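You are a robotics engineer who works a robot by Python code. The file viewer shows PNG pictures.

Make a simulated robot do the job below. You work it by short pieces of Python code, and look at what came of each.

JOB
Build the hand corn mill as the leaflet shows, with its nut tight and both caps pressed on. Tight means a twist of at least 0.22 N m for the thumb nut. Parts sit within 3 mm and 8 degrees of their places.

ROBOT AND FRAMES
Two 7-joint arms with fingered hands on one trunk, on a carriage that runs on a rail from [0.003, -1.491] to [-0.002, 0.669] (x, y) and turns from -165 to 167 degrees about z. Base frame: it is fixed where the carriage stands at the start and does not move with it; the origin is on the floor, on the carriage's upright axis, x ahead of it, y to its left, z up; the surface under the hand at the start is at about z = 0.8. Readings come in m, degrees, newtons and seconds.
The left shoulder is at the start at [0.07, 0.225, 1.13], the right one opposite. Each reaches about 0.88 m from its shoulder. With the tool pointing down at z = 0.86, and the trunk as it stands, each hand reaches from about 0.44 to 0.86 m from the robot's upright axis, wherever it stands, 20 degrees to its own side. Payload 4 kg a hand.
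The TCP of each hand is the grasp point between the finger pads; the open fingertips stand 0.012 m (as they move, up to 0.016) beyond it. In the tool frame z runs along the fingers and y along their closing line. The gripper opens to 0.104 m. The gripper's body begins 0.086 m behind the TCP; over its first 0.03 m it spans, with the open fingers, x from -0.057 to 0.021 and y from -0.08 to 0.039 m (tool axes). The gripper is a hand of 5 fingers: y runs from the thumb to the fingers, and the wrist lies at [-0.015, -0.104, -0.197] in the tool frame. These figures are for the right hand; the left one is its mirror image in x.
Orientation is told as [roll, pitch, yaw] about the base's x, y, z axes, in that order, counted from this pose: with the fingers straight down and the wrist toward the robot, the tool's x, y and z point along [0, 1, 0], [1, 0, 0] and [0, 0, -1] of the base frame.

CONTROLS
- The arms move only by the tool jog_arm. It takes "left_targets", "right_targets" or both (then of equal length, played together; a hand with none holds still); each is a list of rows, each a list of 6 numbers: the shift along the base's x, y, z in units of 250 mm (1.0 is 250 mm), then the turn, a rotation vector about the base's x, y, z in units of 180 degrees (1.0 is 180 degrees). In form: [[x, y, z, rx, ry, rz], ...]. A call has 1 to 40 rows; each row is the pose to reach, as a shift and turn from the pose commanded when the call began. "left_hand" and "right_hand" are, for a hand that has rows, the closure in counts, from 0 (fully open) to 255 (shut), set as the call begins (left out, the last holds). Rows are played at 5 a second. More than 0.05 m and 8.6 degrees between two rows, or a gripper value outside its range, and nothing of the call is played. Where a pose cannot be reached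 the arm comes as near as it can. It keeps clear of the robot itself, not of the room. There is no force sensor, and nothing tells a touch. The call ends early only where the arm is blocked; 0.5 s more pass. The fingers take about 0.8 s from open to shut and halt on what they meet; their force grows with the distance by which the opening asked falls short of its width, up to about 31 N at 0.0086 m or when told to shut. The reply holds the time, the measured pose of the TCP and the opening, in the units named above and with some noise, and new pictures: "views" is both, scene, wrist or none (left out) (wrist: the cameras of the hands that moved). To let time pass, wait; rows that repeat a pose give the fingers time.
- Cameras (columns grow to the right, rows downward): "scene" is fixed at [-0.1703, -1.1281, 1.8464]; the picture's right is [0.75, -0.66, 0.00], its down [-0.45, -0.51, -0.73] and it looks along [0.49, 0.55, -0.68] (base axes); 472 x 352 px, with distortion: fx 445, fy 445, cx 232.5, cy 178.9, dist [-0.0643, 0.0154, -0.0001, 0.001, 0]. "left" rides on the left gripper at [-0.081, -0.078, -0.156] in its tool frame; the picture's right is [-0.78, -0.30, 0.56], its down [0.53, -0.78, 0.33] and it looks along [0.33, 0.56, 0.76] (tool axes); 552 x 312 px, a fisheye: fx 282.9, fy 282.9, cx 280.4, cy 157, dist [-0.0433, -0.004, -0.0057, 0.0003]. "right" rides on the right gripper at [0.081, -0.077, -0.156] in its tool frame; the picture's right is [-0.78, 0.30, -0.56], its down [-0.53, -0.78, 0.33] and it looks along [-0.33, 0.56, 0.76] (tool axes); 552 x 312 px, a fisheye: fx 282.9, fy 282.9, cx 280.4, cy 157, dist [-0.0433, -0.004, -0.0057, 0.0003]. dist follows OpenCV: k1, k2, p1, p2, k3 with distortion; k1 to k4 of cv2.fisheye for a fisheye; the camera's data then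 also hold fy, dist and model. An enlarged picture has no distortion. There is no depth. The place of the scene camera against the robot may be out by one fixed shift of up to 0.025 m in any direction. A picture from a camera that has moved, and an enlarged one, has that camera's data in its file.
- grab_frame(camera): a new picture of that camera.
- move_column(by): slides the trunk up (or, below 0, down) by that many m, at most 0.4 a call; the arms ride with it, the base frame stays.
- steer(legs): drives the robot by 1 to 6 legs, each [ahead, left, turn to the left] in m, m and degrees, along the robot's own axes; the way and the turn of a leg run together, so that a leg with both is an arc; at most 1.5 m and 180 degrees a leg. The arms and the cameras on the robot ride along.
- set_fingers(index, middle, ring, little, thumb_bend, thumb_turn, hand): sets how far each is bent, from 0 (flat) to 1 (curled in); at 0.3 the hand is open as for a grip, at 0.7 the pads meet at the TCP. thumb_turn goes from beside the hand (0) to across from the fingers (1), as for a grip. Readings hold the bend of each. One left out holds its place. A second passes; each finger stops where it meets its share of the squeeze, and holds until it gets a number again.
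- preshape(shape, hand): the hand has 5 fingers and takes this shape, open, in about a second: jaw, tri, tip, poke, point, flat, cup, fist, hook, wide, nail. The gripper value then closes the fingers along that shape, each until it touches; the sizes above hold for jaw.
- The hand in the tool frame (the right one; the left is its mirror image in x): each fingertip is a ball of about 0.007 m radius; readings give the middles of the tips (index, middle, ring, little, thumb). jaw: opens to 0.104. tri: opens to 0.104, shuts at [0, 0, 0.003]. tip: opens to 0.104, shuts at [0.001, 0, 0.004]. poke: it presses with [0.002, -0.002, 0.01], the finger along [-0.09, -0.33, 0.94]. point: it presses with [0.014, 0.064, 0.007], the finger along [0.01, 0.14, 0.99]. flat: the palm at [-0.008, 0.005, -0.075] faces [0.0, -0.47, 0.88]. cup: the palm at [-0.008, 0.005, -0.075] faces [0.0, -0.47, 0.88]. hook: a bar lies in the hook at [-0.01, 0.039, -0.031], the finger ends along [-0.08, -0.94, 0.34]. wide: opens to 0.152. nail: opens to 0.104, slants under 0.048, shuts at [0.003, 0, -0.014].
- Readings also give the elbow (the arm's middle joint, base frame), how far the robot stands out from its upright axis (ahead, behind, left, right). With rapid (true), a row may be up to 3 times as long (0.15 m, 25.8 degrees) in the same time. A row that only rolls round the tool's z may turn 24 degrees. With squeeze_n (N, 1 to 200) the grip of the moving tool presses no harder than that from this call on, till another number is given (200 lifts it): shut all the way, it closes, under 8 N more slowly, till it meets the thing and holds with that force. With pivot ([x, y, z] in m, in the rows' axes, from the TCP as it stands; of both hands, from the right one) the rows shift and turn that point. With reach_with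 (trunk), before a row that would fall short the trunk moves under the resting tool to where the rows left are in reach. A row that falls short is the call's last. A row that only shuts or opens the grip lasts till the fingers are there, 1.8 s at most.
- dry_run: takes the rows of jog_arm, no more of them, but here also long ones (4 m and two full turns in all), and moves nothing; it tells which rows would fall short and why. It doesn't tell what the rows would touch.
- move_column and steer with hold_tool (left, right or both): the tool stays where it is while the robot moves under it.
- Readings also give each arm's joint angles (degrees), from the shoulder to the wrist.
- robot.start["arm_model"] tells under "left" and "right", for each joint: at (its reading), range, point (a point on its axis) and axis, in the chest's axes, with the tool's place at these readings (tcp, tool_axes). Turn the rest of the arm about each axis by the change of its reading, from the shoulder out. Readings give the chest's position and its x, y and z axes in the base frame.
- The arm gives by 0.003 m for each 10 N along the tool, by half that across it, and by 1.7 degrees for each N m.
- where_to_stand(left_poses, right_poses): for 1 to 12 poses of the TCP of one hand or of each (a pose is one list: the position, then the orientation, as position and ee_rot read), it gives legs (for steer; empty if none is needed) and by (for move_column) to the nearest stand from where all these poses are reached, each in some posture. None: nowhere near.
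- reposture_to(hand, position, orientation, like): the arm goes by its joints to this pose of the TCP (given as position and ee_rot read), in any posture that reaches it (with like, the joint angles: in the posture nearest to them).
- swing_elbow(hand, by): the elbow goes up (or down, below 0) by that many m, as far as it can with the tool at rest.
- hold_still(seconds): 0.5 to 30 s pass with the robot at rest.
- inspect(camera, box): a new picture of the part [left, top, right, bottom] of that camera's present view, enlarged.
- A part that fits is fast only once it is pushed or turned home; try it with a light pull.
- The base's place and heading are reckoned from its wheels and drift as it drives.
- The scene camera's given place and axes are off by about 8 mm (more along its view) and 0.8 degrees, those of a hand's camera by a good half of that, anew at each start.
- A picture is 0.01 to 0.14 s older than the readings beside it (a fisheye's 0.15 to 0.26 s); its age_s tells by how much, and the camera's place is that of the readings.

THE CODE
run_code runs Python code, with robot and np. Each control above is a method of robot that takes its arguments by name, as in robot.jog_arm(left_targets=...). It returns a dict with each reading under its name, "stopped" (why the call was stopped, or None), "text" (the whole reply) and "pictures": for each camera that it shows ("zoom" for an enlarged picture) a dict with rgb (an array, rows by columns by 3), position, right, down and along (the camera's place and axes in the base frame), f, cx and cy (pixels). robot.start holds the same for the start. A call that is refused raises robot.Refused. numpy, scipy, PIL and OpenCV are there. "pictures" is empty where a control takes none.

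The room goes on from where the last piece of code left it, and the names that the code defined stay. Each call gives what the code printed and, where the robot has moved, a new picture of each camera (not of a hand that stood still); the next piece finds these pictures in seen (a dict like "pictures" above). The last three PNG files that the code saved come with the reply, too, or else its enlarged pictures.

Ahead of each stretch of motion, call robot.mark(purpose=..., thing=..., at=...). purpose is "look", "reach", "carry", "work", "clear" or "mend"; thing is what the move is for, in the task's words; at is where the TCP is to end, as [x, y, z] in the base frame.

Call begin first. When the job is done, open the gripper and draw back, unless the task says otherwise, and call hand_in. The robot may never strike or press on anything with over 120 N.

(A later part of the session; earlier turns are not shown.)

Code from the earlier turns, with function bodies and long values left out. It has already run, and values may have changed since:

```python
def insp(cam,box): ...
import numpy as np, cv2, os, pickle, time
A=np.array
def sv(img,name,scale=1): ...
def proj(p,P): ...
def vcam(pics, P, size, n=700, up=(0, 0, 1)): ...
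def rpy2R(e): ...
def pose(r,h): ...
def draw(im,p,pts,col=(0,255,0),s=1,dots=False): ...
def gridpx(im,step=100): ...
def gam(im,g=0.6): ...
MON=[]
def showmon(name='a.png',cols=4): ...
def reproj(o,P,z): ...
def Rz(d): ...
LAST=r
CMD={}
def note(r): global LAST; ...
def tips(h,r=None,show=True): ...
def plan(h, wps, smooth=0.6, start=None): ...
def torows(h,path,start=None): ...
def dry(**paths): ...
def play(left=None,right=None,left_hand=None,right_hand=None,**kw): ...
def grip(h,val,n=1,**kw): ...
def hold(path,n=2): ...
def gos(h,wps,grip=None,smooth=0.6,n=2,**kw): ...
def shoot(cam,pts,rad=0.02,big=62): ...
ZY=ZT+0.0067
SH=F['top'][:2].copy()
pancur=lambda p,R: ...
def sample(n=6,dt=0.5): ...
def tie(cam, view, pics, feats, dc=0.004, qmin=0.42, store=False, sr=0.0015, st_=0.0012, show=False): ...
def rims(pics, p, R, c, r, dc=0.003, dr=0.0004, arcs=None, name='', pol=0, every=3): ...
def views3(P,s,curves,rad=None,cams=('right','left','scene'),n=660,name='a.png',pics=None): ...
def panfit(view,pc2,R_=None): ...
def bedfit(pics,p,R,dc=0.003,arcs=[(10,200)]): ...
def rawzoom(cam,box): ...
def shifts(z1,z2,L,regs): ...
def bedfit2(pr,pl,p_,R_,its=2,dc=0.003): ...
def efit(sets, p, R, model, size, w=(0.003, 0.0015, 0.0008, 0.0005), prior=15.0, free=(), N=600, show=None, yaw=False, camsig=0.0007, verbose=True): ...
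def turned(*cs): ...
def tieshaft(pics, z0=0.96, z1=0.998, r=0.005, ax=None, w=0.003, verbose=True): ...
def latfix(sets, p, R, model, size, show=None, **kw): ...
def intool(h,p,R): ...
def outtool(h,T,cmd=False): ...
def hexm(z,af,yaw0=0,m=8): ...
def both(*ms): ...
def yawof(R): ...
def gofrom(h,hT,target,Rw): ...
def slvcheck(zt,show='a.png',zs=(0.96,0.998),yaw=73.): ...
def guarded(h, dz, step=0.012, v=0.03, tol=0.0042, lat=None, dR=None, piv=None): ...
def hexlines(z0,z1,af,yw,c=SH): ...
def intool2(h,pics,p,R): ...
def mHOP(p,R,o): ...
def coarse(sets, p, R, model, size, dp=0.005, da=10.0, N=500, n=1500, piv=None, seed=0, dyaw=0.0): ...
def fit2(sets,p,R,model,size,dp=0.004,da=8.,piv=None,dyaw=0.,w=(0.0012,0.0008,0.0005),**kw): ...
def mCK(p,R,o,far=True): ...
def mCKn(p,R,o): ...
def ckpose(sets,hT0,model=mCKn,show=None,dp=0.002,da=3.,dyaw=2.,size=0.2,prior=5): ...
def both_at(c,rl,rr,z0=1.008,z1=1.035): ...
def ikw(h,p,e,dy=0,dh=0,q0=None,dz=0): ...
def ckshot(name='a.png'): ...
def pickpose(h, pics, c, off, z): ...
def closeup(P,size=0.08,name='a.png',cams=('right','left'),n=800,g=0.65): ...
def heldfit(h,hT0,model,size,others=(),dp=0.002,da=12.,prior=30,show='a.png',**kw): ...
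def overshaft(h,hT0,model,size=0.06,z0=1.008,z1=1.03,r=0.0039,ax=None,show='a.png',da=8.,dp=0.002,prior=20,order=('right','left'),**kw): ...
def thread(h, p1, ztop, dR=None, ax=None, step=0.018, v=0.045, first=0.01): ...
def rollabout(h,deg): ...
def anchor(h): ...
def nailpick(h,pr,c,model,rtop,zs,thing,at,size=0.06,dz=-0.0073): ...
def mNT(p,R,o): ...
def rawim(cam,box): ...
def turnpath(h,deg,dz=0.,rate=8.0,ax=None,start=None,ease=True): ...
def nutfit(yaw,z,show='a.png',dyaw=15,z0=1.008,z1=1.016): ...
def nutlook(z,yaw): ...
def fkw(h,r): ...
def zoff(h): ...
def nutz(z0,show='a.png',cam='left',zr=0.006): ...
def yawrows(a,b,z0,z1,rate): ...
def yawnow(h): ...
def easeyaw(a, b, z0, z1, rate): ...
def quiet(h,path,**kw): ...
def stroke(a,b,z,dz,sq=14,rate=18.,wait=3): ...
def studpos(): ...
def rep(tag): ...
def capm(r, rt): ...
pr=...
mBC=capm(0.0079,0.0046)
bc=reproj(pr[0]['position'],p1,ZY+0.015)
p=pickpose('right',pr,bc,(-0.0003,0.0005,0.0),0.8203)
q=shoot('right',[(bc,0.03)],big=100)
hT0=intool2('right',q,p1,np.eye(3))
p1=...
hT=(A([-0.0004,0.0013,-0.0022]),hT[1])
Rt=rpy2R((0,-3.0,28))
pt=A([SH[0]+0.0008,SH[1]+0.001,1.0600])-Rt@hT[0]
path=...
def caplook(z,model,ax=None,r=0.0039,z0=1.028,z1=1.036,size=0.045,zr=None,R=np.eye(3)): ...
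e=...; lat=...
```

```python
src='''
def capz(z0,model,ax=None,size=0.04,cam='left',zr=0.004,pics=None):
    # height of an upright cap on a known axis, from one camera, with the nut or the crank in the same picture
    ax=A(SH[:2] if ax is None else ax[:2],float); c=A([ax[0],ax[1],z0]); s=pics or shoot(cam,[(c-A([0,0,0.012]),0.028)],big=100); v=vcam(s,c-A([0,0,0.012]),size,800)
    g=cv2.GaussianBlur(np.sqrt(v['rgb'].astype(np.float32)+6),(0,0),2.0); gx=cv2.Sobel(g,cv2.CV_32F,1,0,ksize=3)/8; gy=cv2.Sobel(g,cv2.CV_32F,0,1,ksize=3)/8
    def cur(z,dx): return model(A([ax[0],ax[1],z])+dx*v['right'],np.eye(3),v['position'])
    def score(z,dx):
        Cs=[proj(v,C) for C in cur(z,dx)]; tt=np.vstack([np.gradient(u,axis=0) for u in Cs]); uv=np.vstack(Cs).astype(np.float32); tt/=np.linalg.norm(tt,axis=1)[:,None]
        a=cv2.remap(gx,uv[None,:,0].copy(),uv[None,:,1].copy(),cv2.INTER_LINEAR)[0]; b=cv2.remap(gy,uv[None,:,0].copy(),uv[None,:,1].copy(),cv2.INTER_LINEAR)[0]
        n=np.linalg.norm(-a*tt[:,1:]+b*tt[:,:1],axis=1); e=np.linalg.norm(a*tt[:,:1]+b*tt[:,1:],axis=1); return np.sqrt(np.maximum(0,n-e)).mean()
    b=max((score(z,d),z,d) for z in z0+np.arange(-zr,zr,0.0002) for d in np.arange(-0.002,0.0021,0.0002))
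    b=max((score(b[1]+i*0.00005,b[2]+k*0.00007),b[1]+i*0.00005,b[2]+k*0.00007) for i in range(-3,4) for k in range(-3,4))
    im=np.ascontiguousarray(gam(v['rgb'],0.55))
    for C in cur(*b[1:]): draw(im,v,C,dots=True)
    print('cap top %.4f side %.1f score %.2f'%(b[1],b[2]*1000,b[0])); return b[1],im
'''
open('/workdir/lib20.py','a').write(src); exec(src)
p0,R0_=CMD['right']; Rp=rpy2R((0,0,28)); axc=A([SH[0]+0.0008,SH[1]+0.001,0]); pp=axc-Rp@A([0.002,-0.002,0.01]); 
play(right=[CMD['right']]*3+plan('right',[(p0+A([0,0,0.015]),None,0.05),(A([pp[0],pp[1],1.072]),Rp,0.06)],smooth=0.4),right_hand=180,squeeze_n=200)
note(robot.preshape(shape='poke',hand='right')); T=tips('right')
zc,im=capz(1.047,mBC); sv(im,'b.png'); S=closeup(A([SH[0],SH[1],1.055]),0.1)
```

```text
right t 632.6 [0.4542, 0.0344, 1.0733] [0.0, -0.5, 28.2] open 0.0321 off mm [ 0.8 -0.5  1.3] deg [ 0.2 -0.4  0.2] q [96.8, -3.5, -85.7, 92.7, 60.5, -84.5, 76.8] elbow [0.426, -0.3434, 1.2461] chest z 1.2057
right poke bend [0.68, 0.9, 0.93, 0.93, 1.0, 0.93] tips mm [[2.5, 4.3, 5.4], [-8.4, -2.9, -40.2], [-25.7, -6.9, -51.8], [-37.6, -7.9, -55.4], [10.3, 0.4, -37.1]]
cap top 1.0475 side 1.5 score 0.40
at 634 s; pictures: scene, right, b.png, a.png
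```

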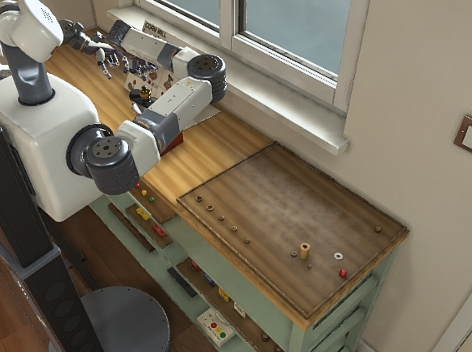

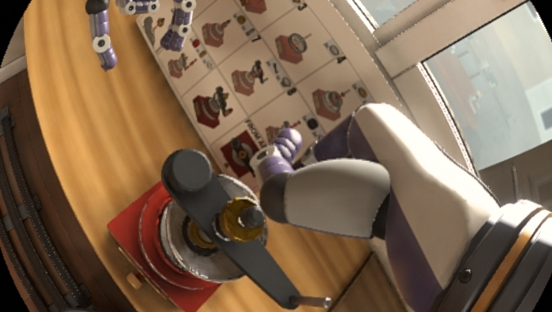

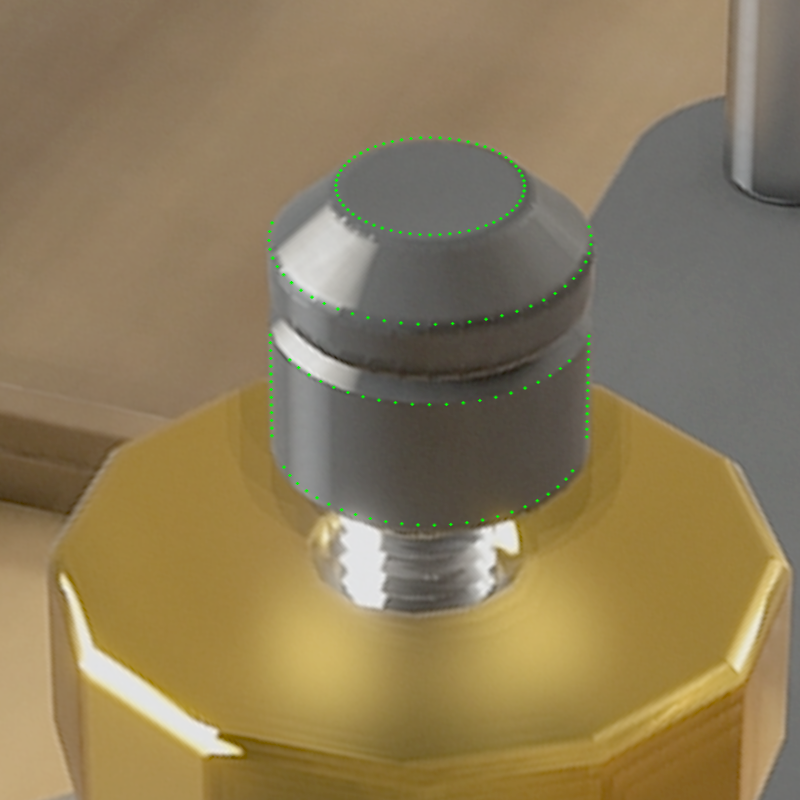

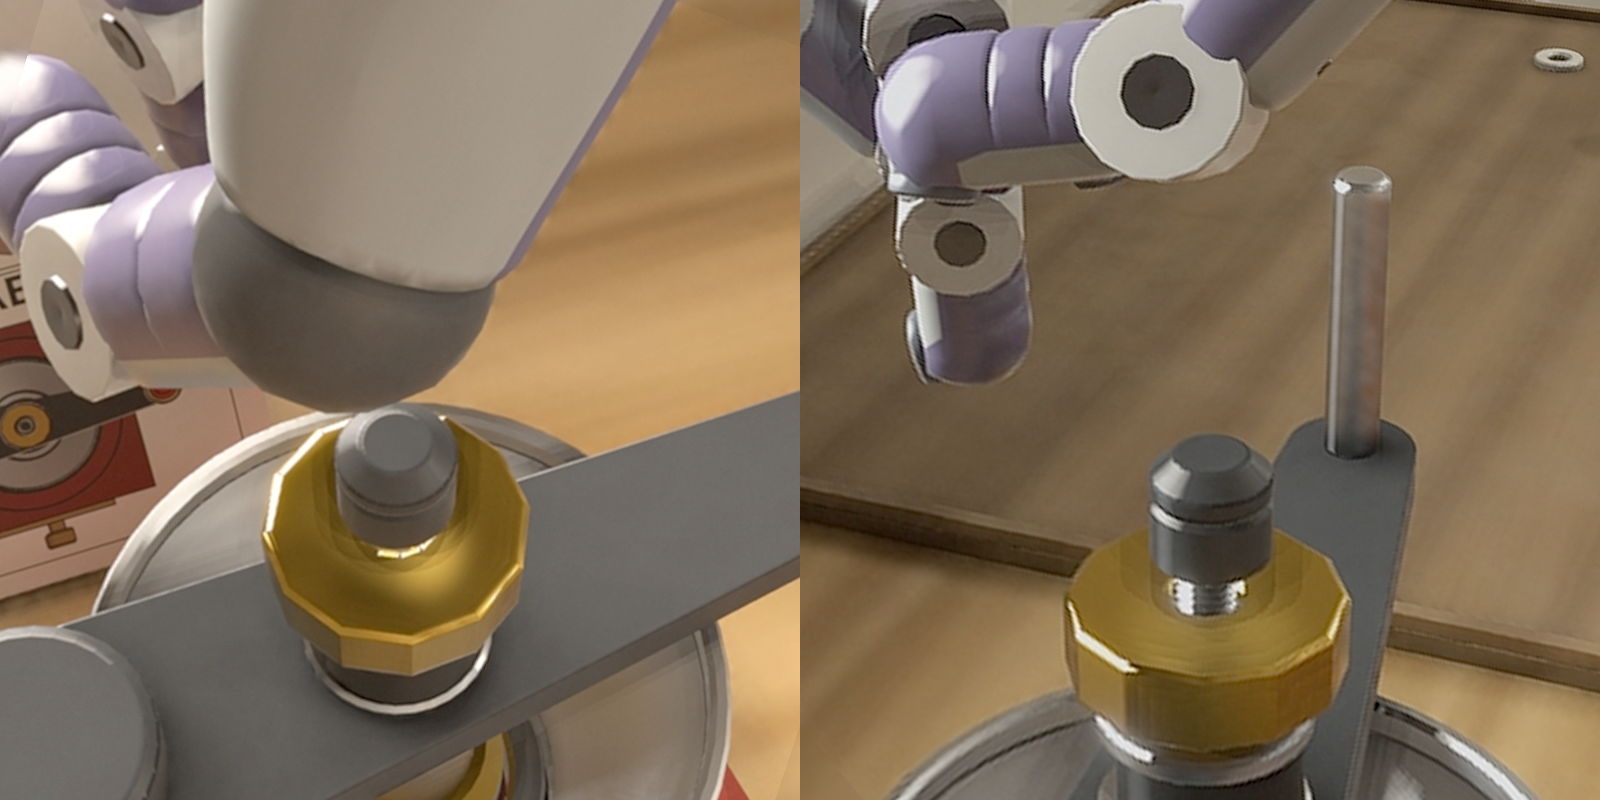

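```python
time.sleep(0.5)
g=robot.grab_frame(camera='left'); print({k:v for k,v in g.items() if k.startswith('right_f') or k=='time'})
S=closeup(A([SH[0],SH[1],1.055]),0.1)
p,R=pose(LAST,'right'); print(p+R@T[0])
```

```text
{}
[0.4567 0.0385 1.0681]
at 634 s; pictures: a.png
```

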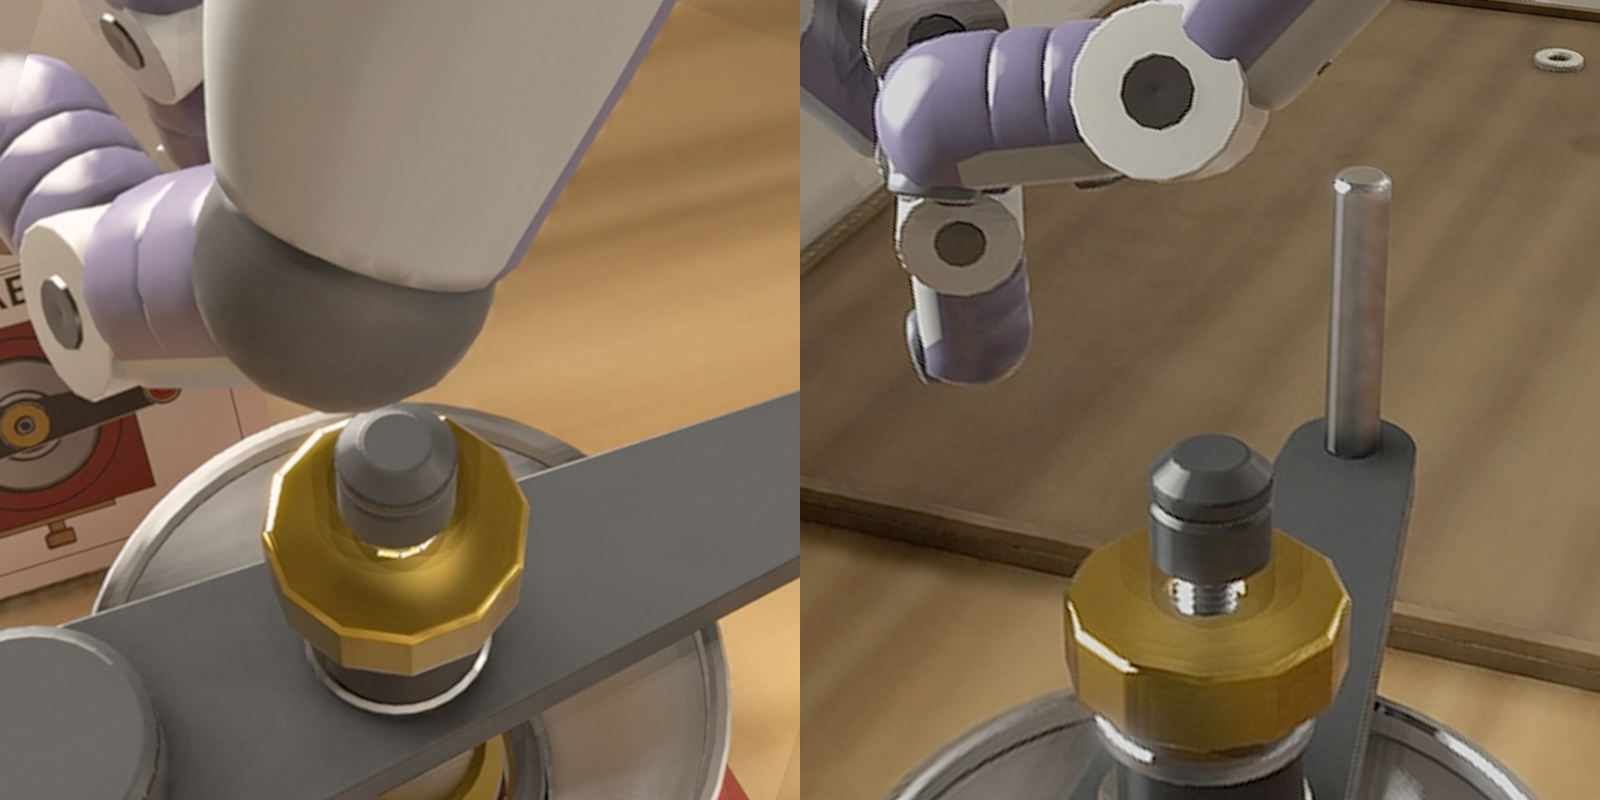

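```python
pp=axc-Rp@A([0.0026,0.0003,0.0034]); 
gos('right',[(A([pp[0],pp[1],1.062]),None,0.03)],n=2); T=tips('right'); p,R=pose(LAST,'right'); print('ball from axis',((p+R@T[0])-A([SH[0],SH[1],0]))*1000)
S=closeup(A([SH[0],SH[1],1.05]),0.06)
```

```text
right t 635.8 [0.4497, 0.0324, 1.0646] [-0.3, -0.1, 28.2] open 0.0 off mm [-1.9 -0.9  2.6] deg [-0.2 -0.2  0.2] q [96.0, -3.4, -86.4, 93.4, 60.0, -84.5, 77.5] elbow [0.4278, -0.3449, 1.2425] chest z 1.2057
right poke bend [0.71, 0.93, 0.95, 0.96, 1.0, 1.0] tips mm [[1.5, 0.6, 3.2], [-9.7, -3.0, -47.2], [-24.3, -6.2, -54.7], [-38.0, -8.8, -62.7], [5.9, -4.4, -41.6]]
ball from axis [  -0.3611   -0.7549 1061.3932]
at 636 s; pictures: scene, right, a.png
```

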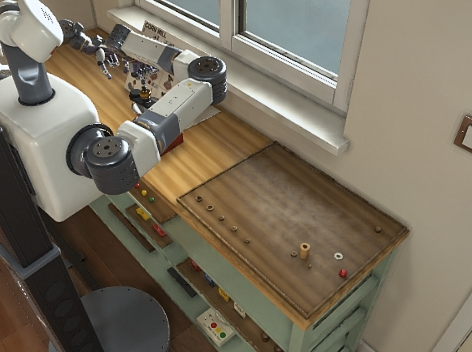

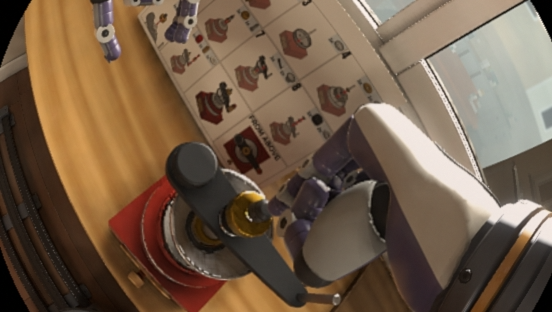

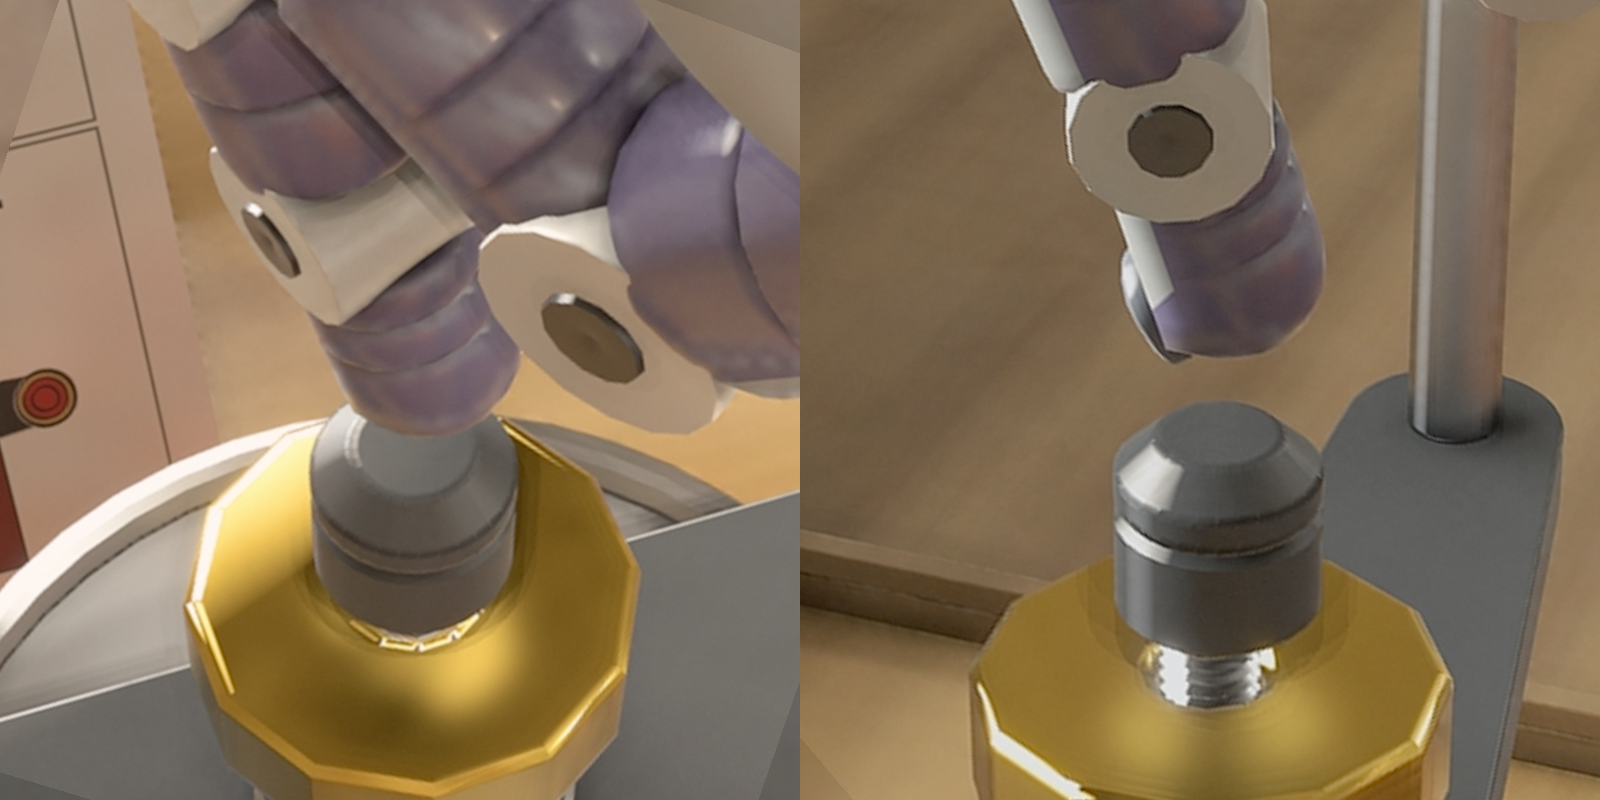

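```python
robot.mark(purpose='work',thing='black cap',at=[pp[0],pp[1],1.052])
ims=[]; zs=[zc]; lat=A([0.0006,0.0005,0])
for i,dz in enumerate((0.008,0.003,0.003,0.003,0.003)):
    p0,R0_=CMD['right']; n=3 if i==0 else 1; pth=hold([(p0+(lat-A([0,0,dz]))*k/n,R0_) for k in range(1,n+1)],2); lat=lat*0
    r=note(robot.jog_arm(right_targets=torows('right',pth))); CMD['right']=pth[-1]
    e=zoff('right'); print(CMD['right'][0].round(4),e.round(1),(A(LAST['right_fingertips'])[0]*1000).round(1).tolist(),end=' ')
    z,im=capz(zs[-1]-0.001,mBC,zr=0.003); zs.append(z); ims.append(cv2.resize(im,(400,400),interpolation=cv2.INTER_AREA))
    if e[2]>8.5 or np.abs(e[:2]).max()>5 or r.get('stopped'): break
sv(np.hstack(ims),'a.png')
```

```text
[0.4522 0.0338 1.054 ] [-0.6 -1.5  3.8] [1.5, 0.6, 3.2] cap top 1.0472 side 1.7 score 0.39
[0.4522 0.0338 1.051 ] [-1.1 -1.6  6.4] [1.5, 0.6, 3.2] cap top 1.0461 side 1.0 score 0.39
[0.4522 0.0338 1.048 ] [-0.1 -1.6  9.1] [1.8, -0.8, 2.4] cap top 1.0458 side 0.4 score 0.39
at 639 s; pictures: scene, right, a.png
```

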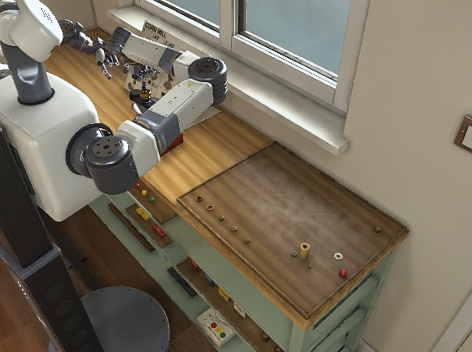

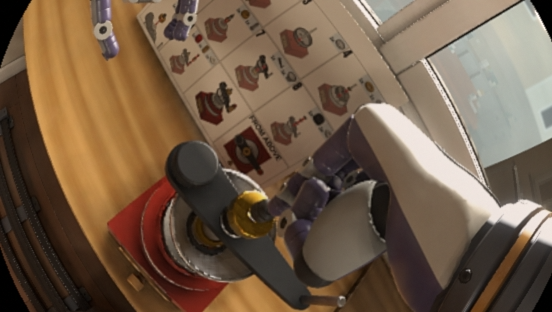

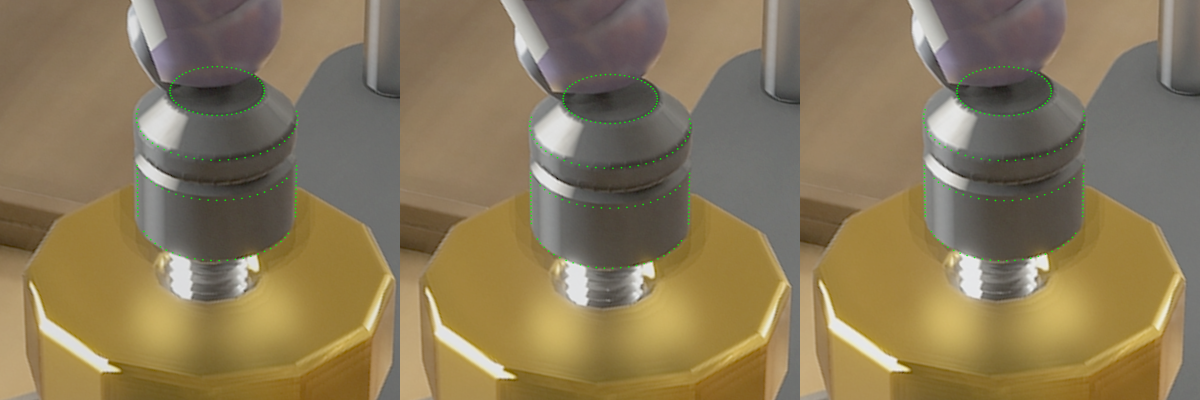

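```python
src='''
def capgap():
    # the cap's height over the nut, both fitted in the same picture
    c=A([SH[0],SH[1],1.035]); s=shoot('left',[(c,0.03)],big=100)
    p,R=fit2([s],A([SH[0],SH[1],1.0248]),Rz(-11.5),mNT,0.06,dp=0.002,da=0.05,dyaw=0.5,prior=0.05,yaw=True,verbose=False); p=reproj(s[0]['position'],p,1.0248)
    sh=p-A([SH[0],SH[1],1.0248]); s=[{**q,'position':A(q['position'])-sh} for q in s]
    return capz(1.046,mBC,pics=s,zr=0.005)
'''
open('/workdir/lib20.py','a').write(src); exec(src)
z,im=capgap(); ims=[im]
for dz in (0.003,0.003):
    p0,R0_=CMD['right']; pth=hold([(p0-A([0,0,dz]),R0_)],2)
    r=note(robot.jog_arm(right_targets=torows('right',pth))); CMD['right']=pth[-1]
    e=zoff('right'); print(CMD['right'][0].round(4),e.round(1),(A(LAST['right_fingertips'])[0]*1000).round(1).tolist())
    z,im=capgap(); ims.append(im)
    if e[2]>15 or np.abs(e[:2]).max()>5 or r.get('stopped') or abs(LAST['right_fingertips'][0][1])>0.004: break
sv(np.hstack([cv2.resize(i,(600,600),interpolation=cv2.INTER_AREA) for i in ims]),'a.png')
```

```text
coarse [0.4508 0.0327 1.023 ] [0.001 0.    1.   ] score 0.449
cap top 1.0461 side 0.7 score 0.39
[0.4522 0.0338 1.045 ] [ 0.5 -1.3 11.9] [2.2, -0.1, 3.1]
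coarse [0.451  0.0335 1.0232] [ 0.001 -0.     1.   ] score 0.441
cap top 1.0461 side 0.6 score 0.40
[0.4522 0.0338 1.042 ] [-0.6 -1.6 14.3] [2.2, -0.1, 3.1]
coarse [0.4503 0.0331 1.0237] [-0.  0.  1.] score 0.448
cap top 1.0461 side 0.7 score 0.41
at 641 s; pictures: scene, a.png
```

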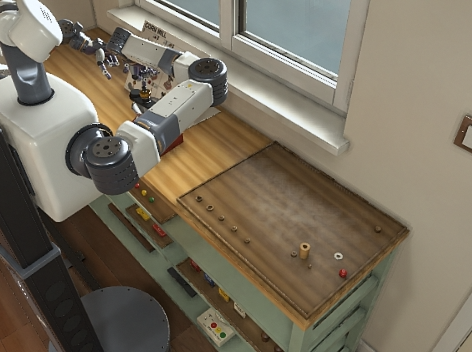

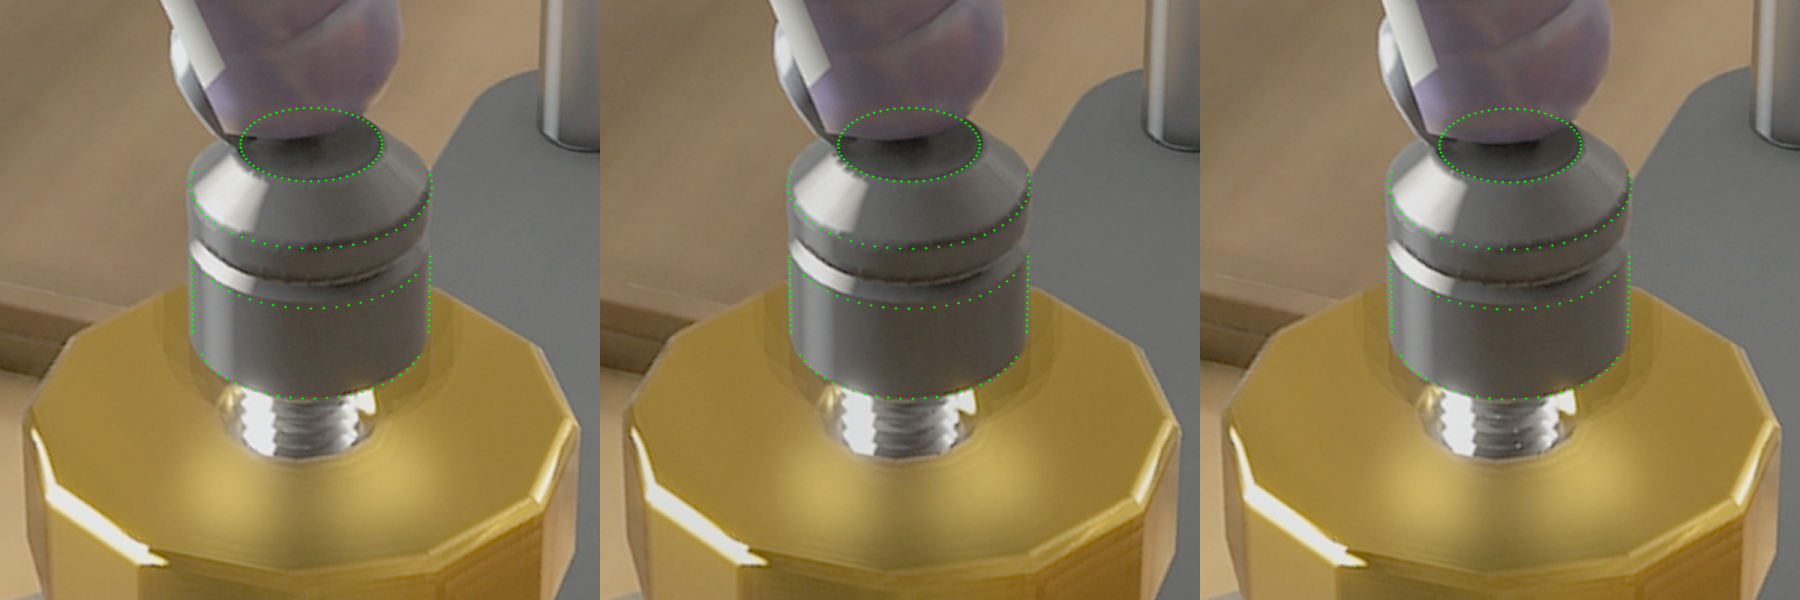

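```python
g=robot.grab_frame(camera='right')['pictures']['right']; sv(g['rgb'],'b.png',2)
a=insp('right',[185,82,235,132]); b=insp('right',[158,45,208,95])
sv(np.hstack([cv2.resize(gam(a['rgb'],0.6),(900,900),interpolation=cv2.INTER_CUBIC),cv2.resize(gam(b['rgb'],0.6),(900,900),interpolation=cv2.INTER_CUBIC)]),'a.png')
import glob; print(sorted(glob.glob('/workdir/*.png'))[:80])
```

```text
[]
at 641 s; pictures: b.png, a.png
```

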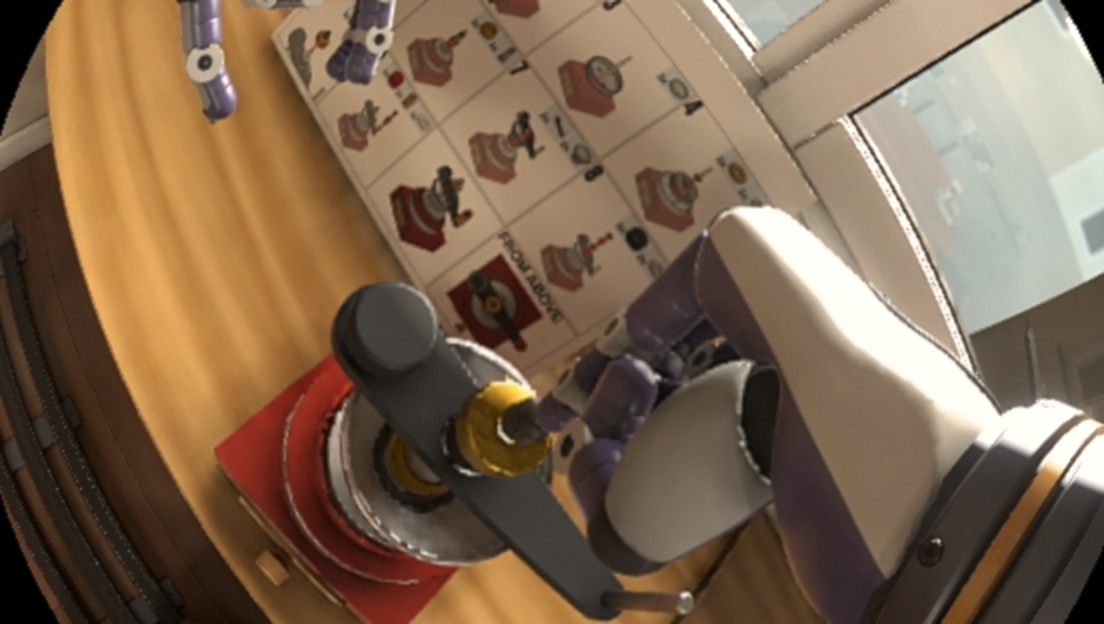

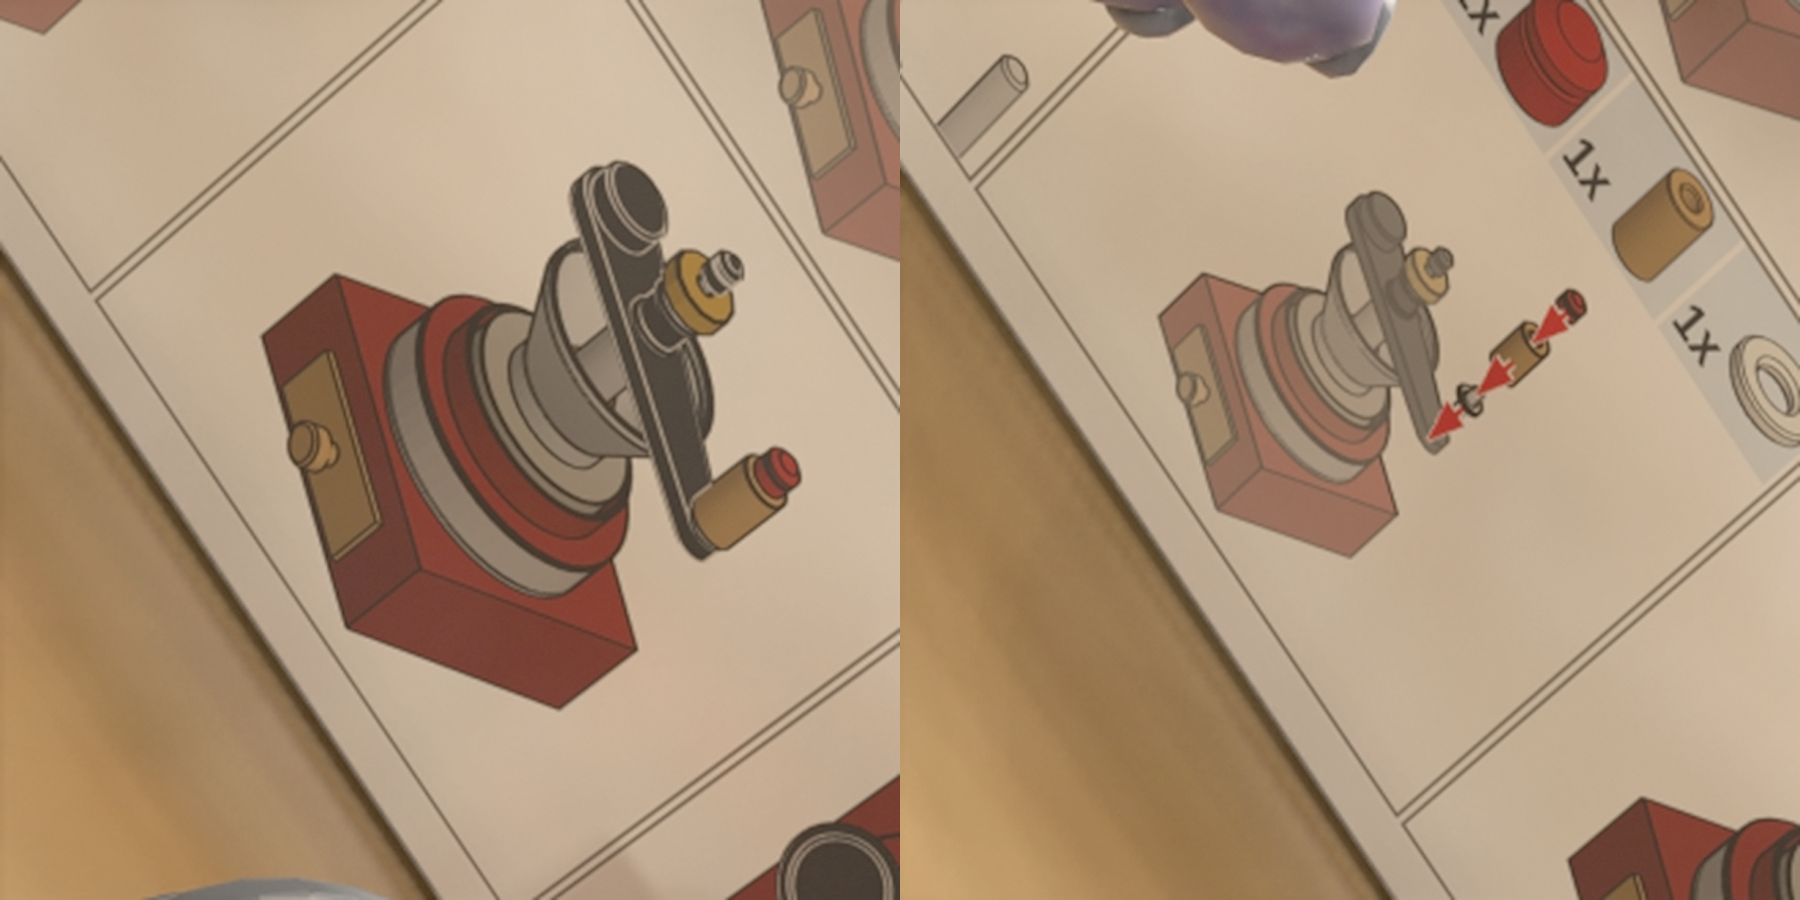

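```python
a=insp('right',[216,90,234,116]); im=cv2.resize(gam(a['rgb'],0.6),None,fx=1,fy=1); print(im.shape)
k=1400/im.shape[0]; im=cv2.resize(im,None,fx=k,fy=k,interpolation=cv2.INTER_CUBIC); sv(gridpx(im,100),'a.png')
g=robot.grab_frame(camera='left')['pictures']['left']; b=insp('left',[232,140,292,200]); sv(cv2.resize(gam(b['rgb'],0.6),(900,900),interpolation=cv2.INTER_CUBIC),'b.png')
```

```text
(552, 552, 3)
at 641 s; pictures: a.png, b.png
```

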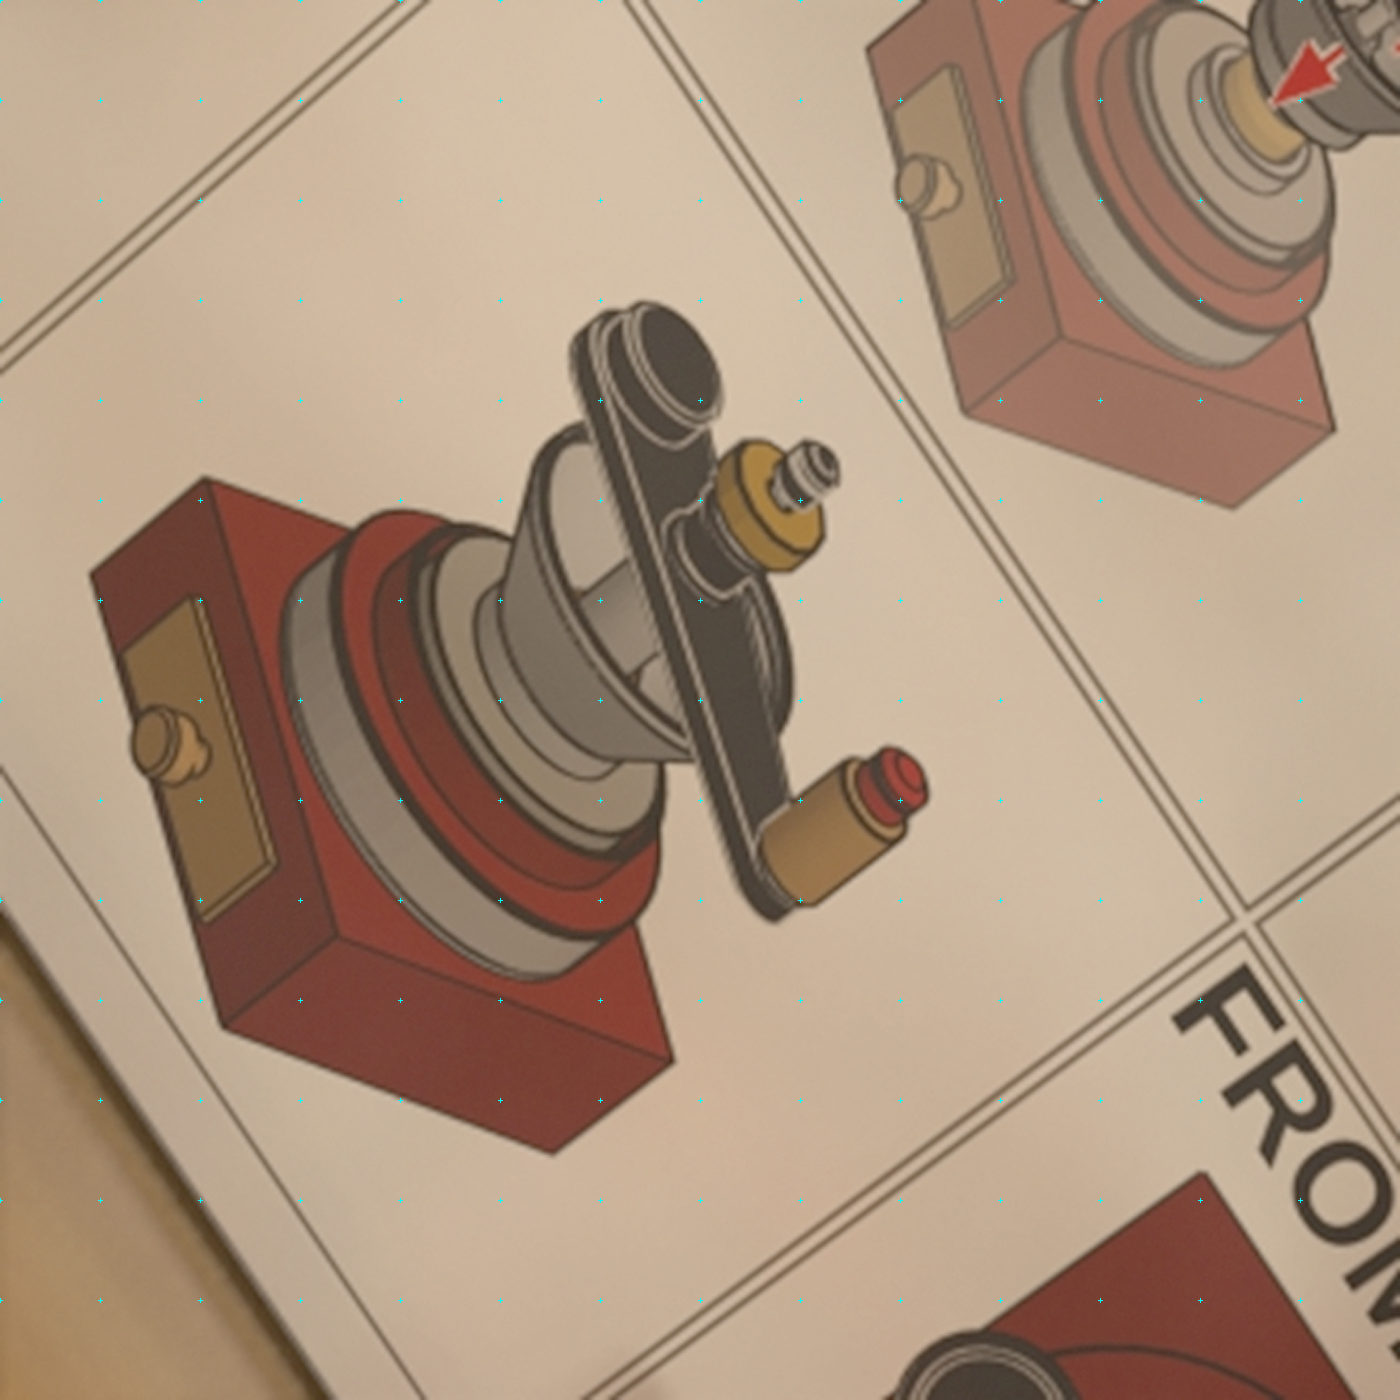

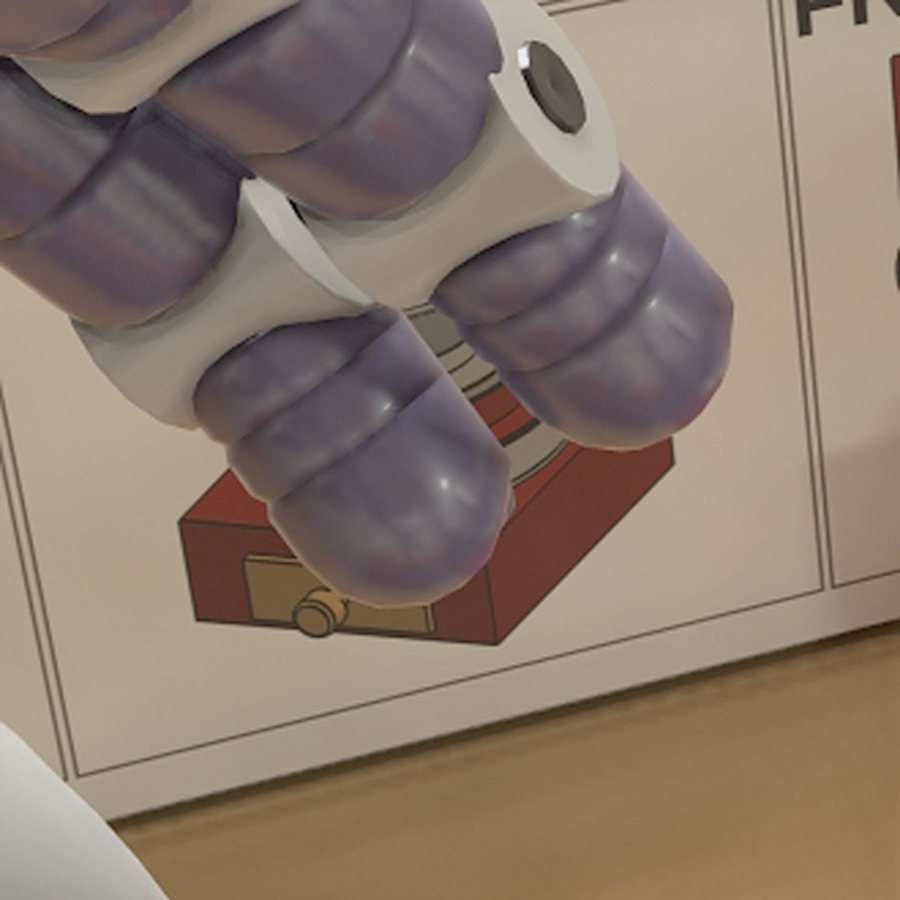

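```python
acc=np.mean([insp('right',[216,90,234,116])['rgb'].astype(np.float32) for _ in range(3)],0); big=cv2.resize(acc,(1400,1400),interpolation=cv2.INTER_CUBIC)
def crop(x0,y0,s=200,k=4.5):
    c=cv2.resize(big[y0:y0+s,x0:x0+s],None,fx=k,fy=k,interpolation=cv2.INTER_CUBIC); c=np.clip((c-c.min())/(np.percentile(c,99)-c.min())*255,0,255).astype(np.uint8); return gridpx(gam(c,0.75),90)
sv(np.hstack([crop(660,420),crop(740,730)]),'a.png')
```

```text
at 641 s; pictures: a.png
```

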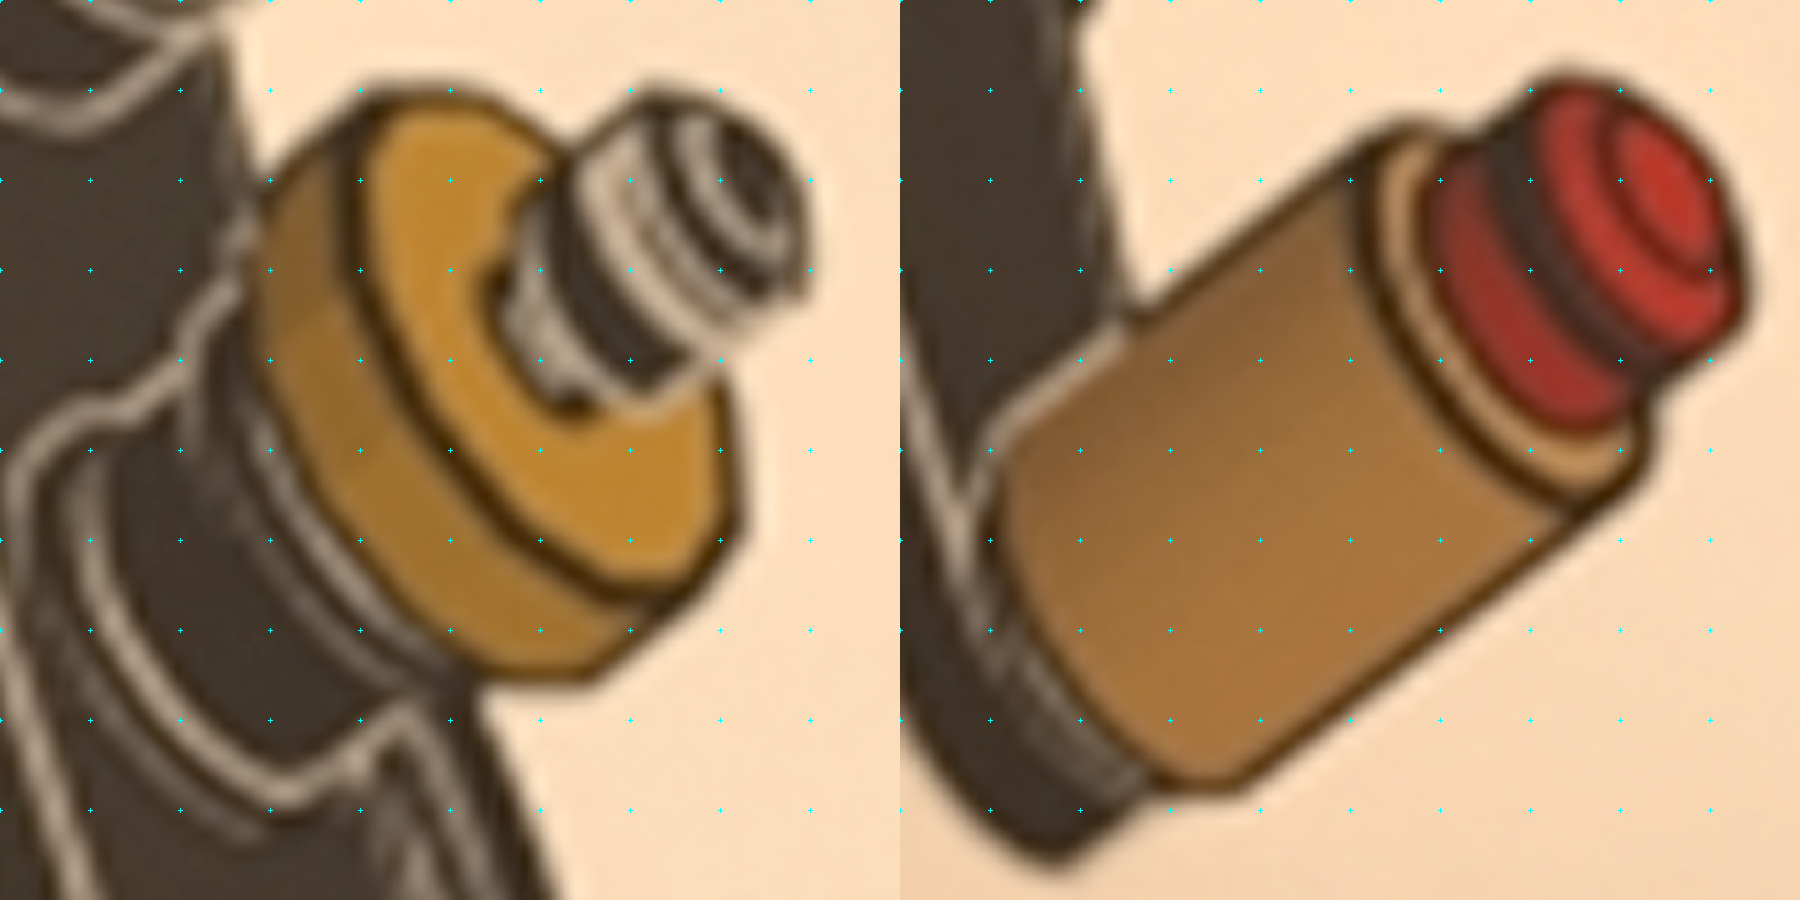

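```python
Rn=rpy2R((0,0,28)); pn=axc-Rn@A([0.002,-0.0007,0]); p0=CMD['right'][0]
gos('right',[(p0+A([0,0,0.018]),None,0.04),(A([pn[0],pn[1],1.072]),Rn,0.05)],n=0)
note(robot.preshape(shape='nail',hand='right'))
z,im0=capgap()
robot.mark(purpose='reach',thing='black cap',at=[pn[0],pn[1],1.0255])
gos('right',[(A([pn[0],pn[1],1.06]),None,0.015),(A([pn[0],pn[1],1.0255]),None,0.05)],grip=182,n=3); T=tips('right')
S=closeup(A([SH[0],SH[1],1.04]),0.07); sv(im0,'b.png')
```

```text
right t 642.8 [0.4527, 0.0345, 1.0723] [-0.2, -0.1, 28.1] open 0.0 off mm [0.4 0.2 0.3] deg [-0.1 -0.2  0.1] q [96.6, -3.6, -85.7, 92.7, 60.7, -84.8, 76.9] elbow [0.4282, -0.3394, 1.2491] chest z 1.207
coarse [0.4507 0.0338 1.0241] [-0. -0.  1.] score 0.442
cap top 1.0467 side 0.5 score 0.39
right t 648.9 [0.4511, 0.0338, 1.0273] [-0.2, -0.1, 28.1] open 0.0293 off mm [-1.2 -0.5  1.8] deg [-0.1 -0.2  0.1] q [93.5, -3.4, -90.5, 93.8, 57.0, -81.4, 79.9] elbow [0.429, -0.3439, 1.2264] chest z 1.207
right nail bend [0.7, 0.93, 0.95, 0.96, 0.5, 1.0] tips mm [[2.2, 21.7, -14.1], [-9.0, -4.0, -47.0], [-24.3, -6.2, -54.7], [-35.6, -7.4, -61.6], [2.0, -22.6, -15.0]]
at 649 s; pictures: scene, right, a.png, b.png
```

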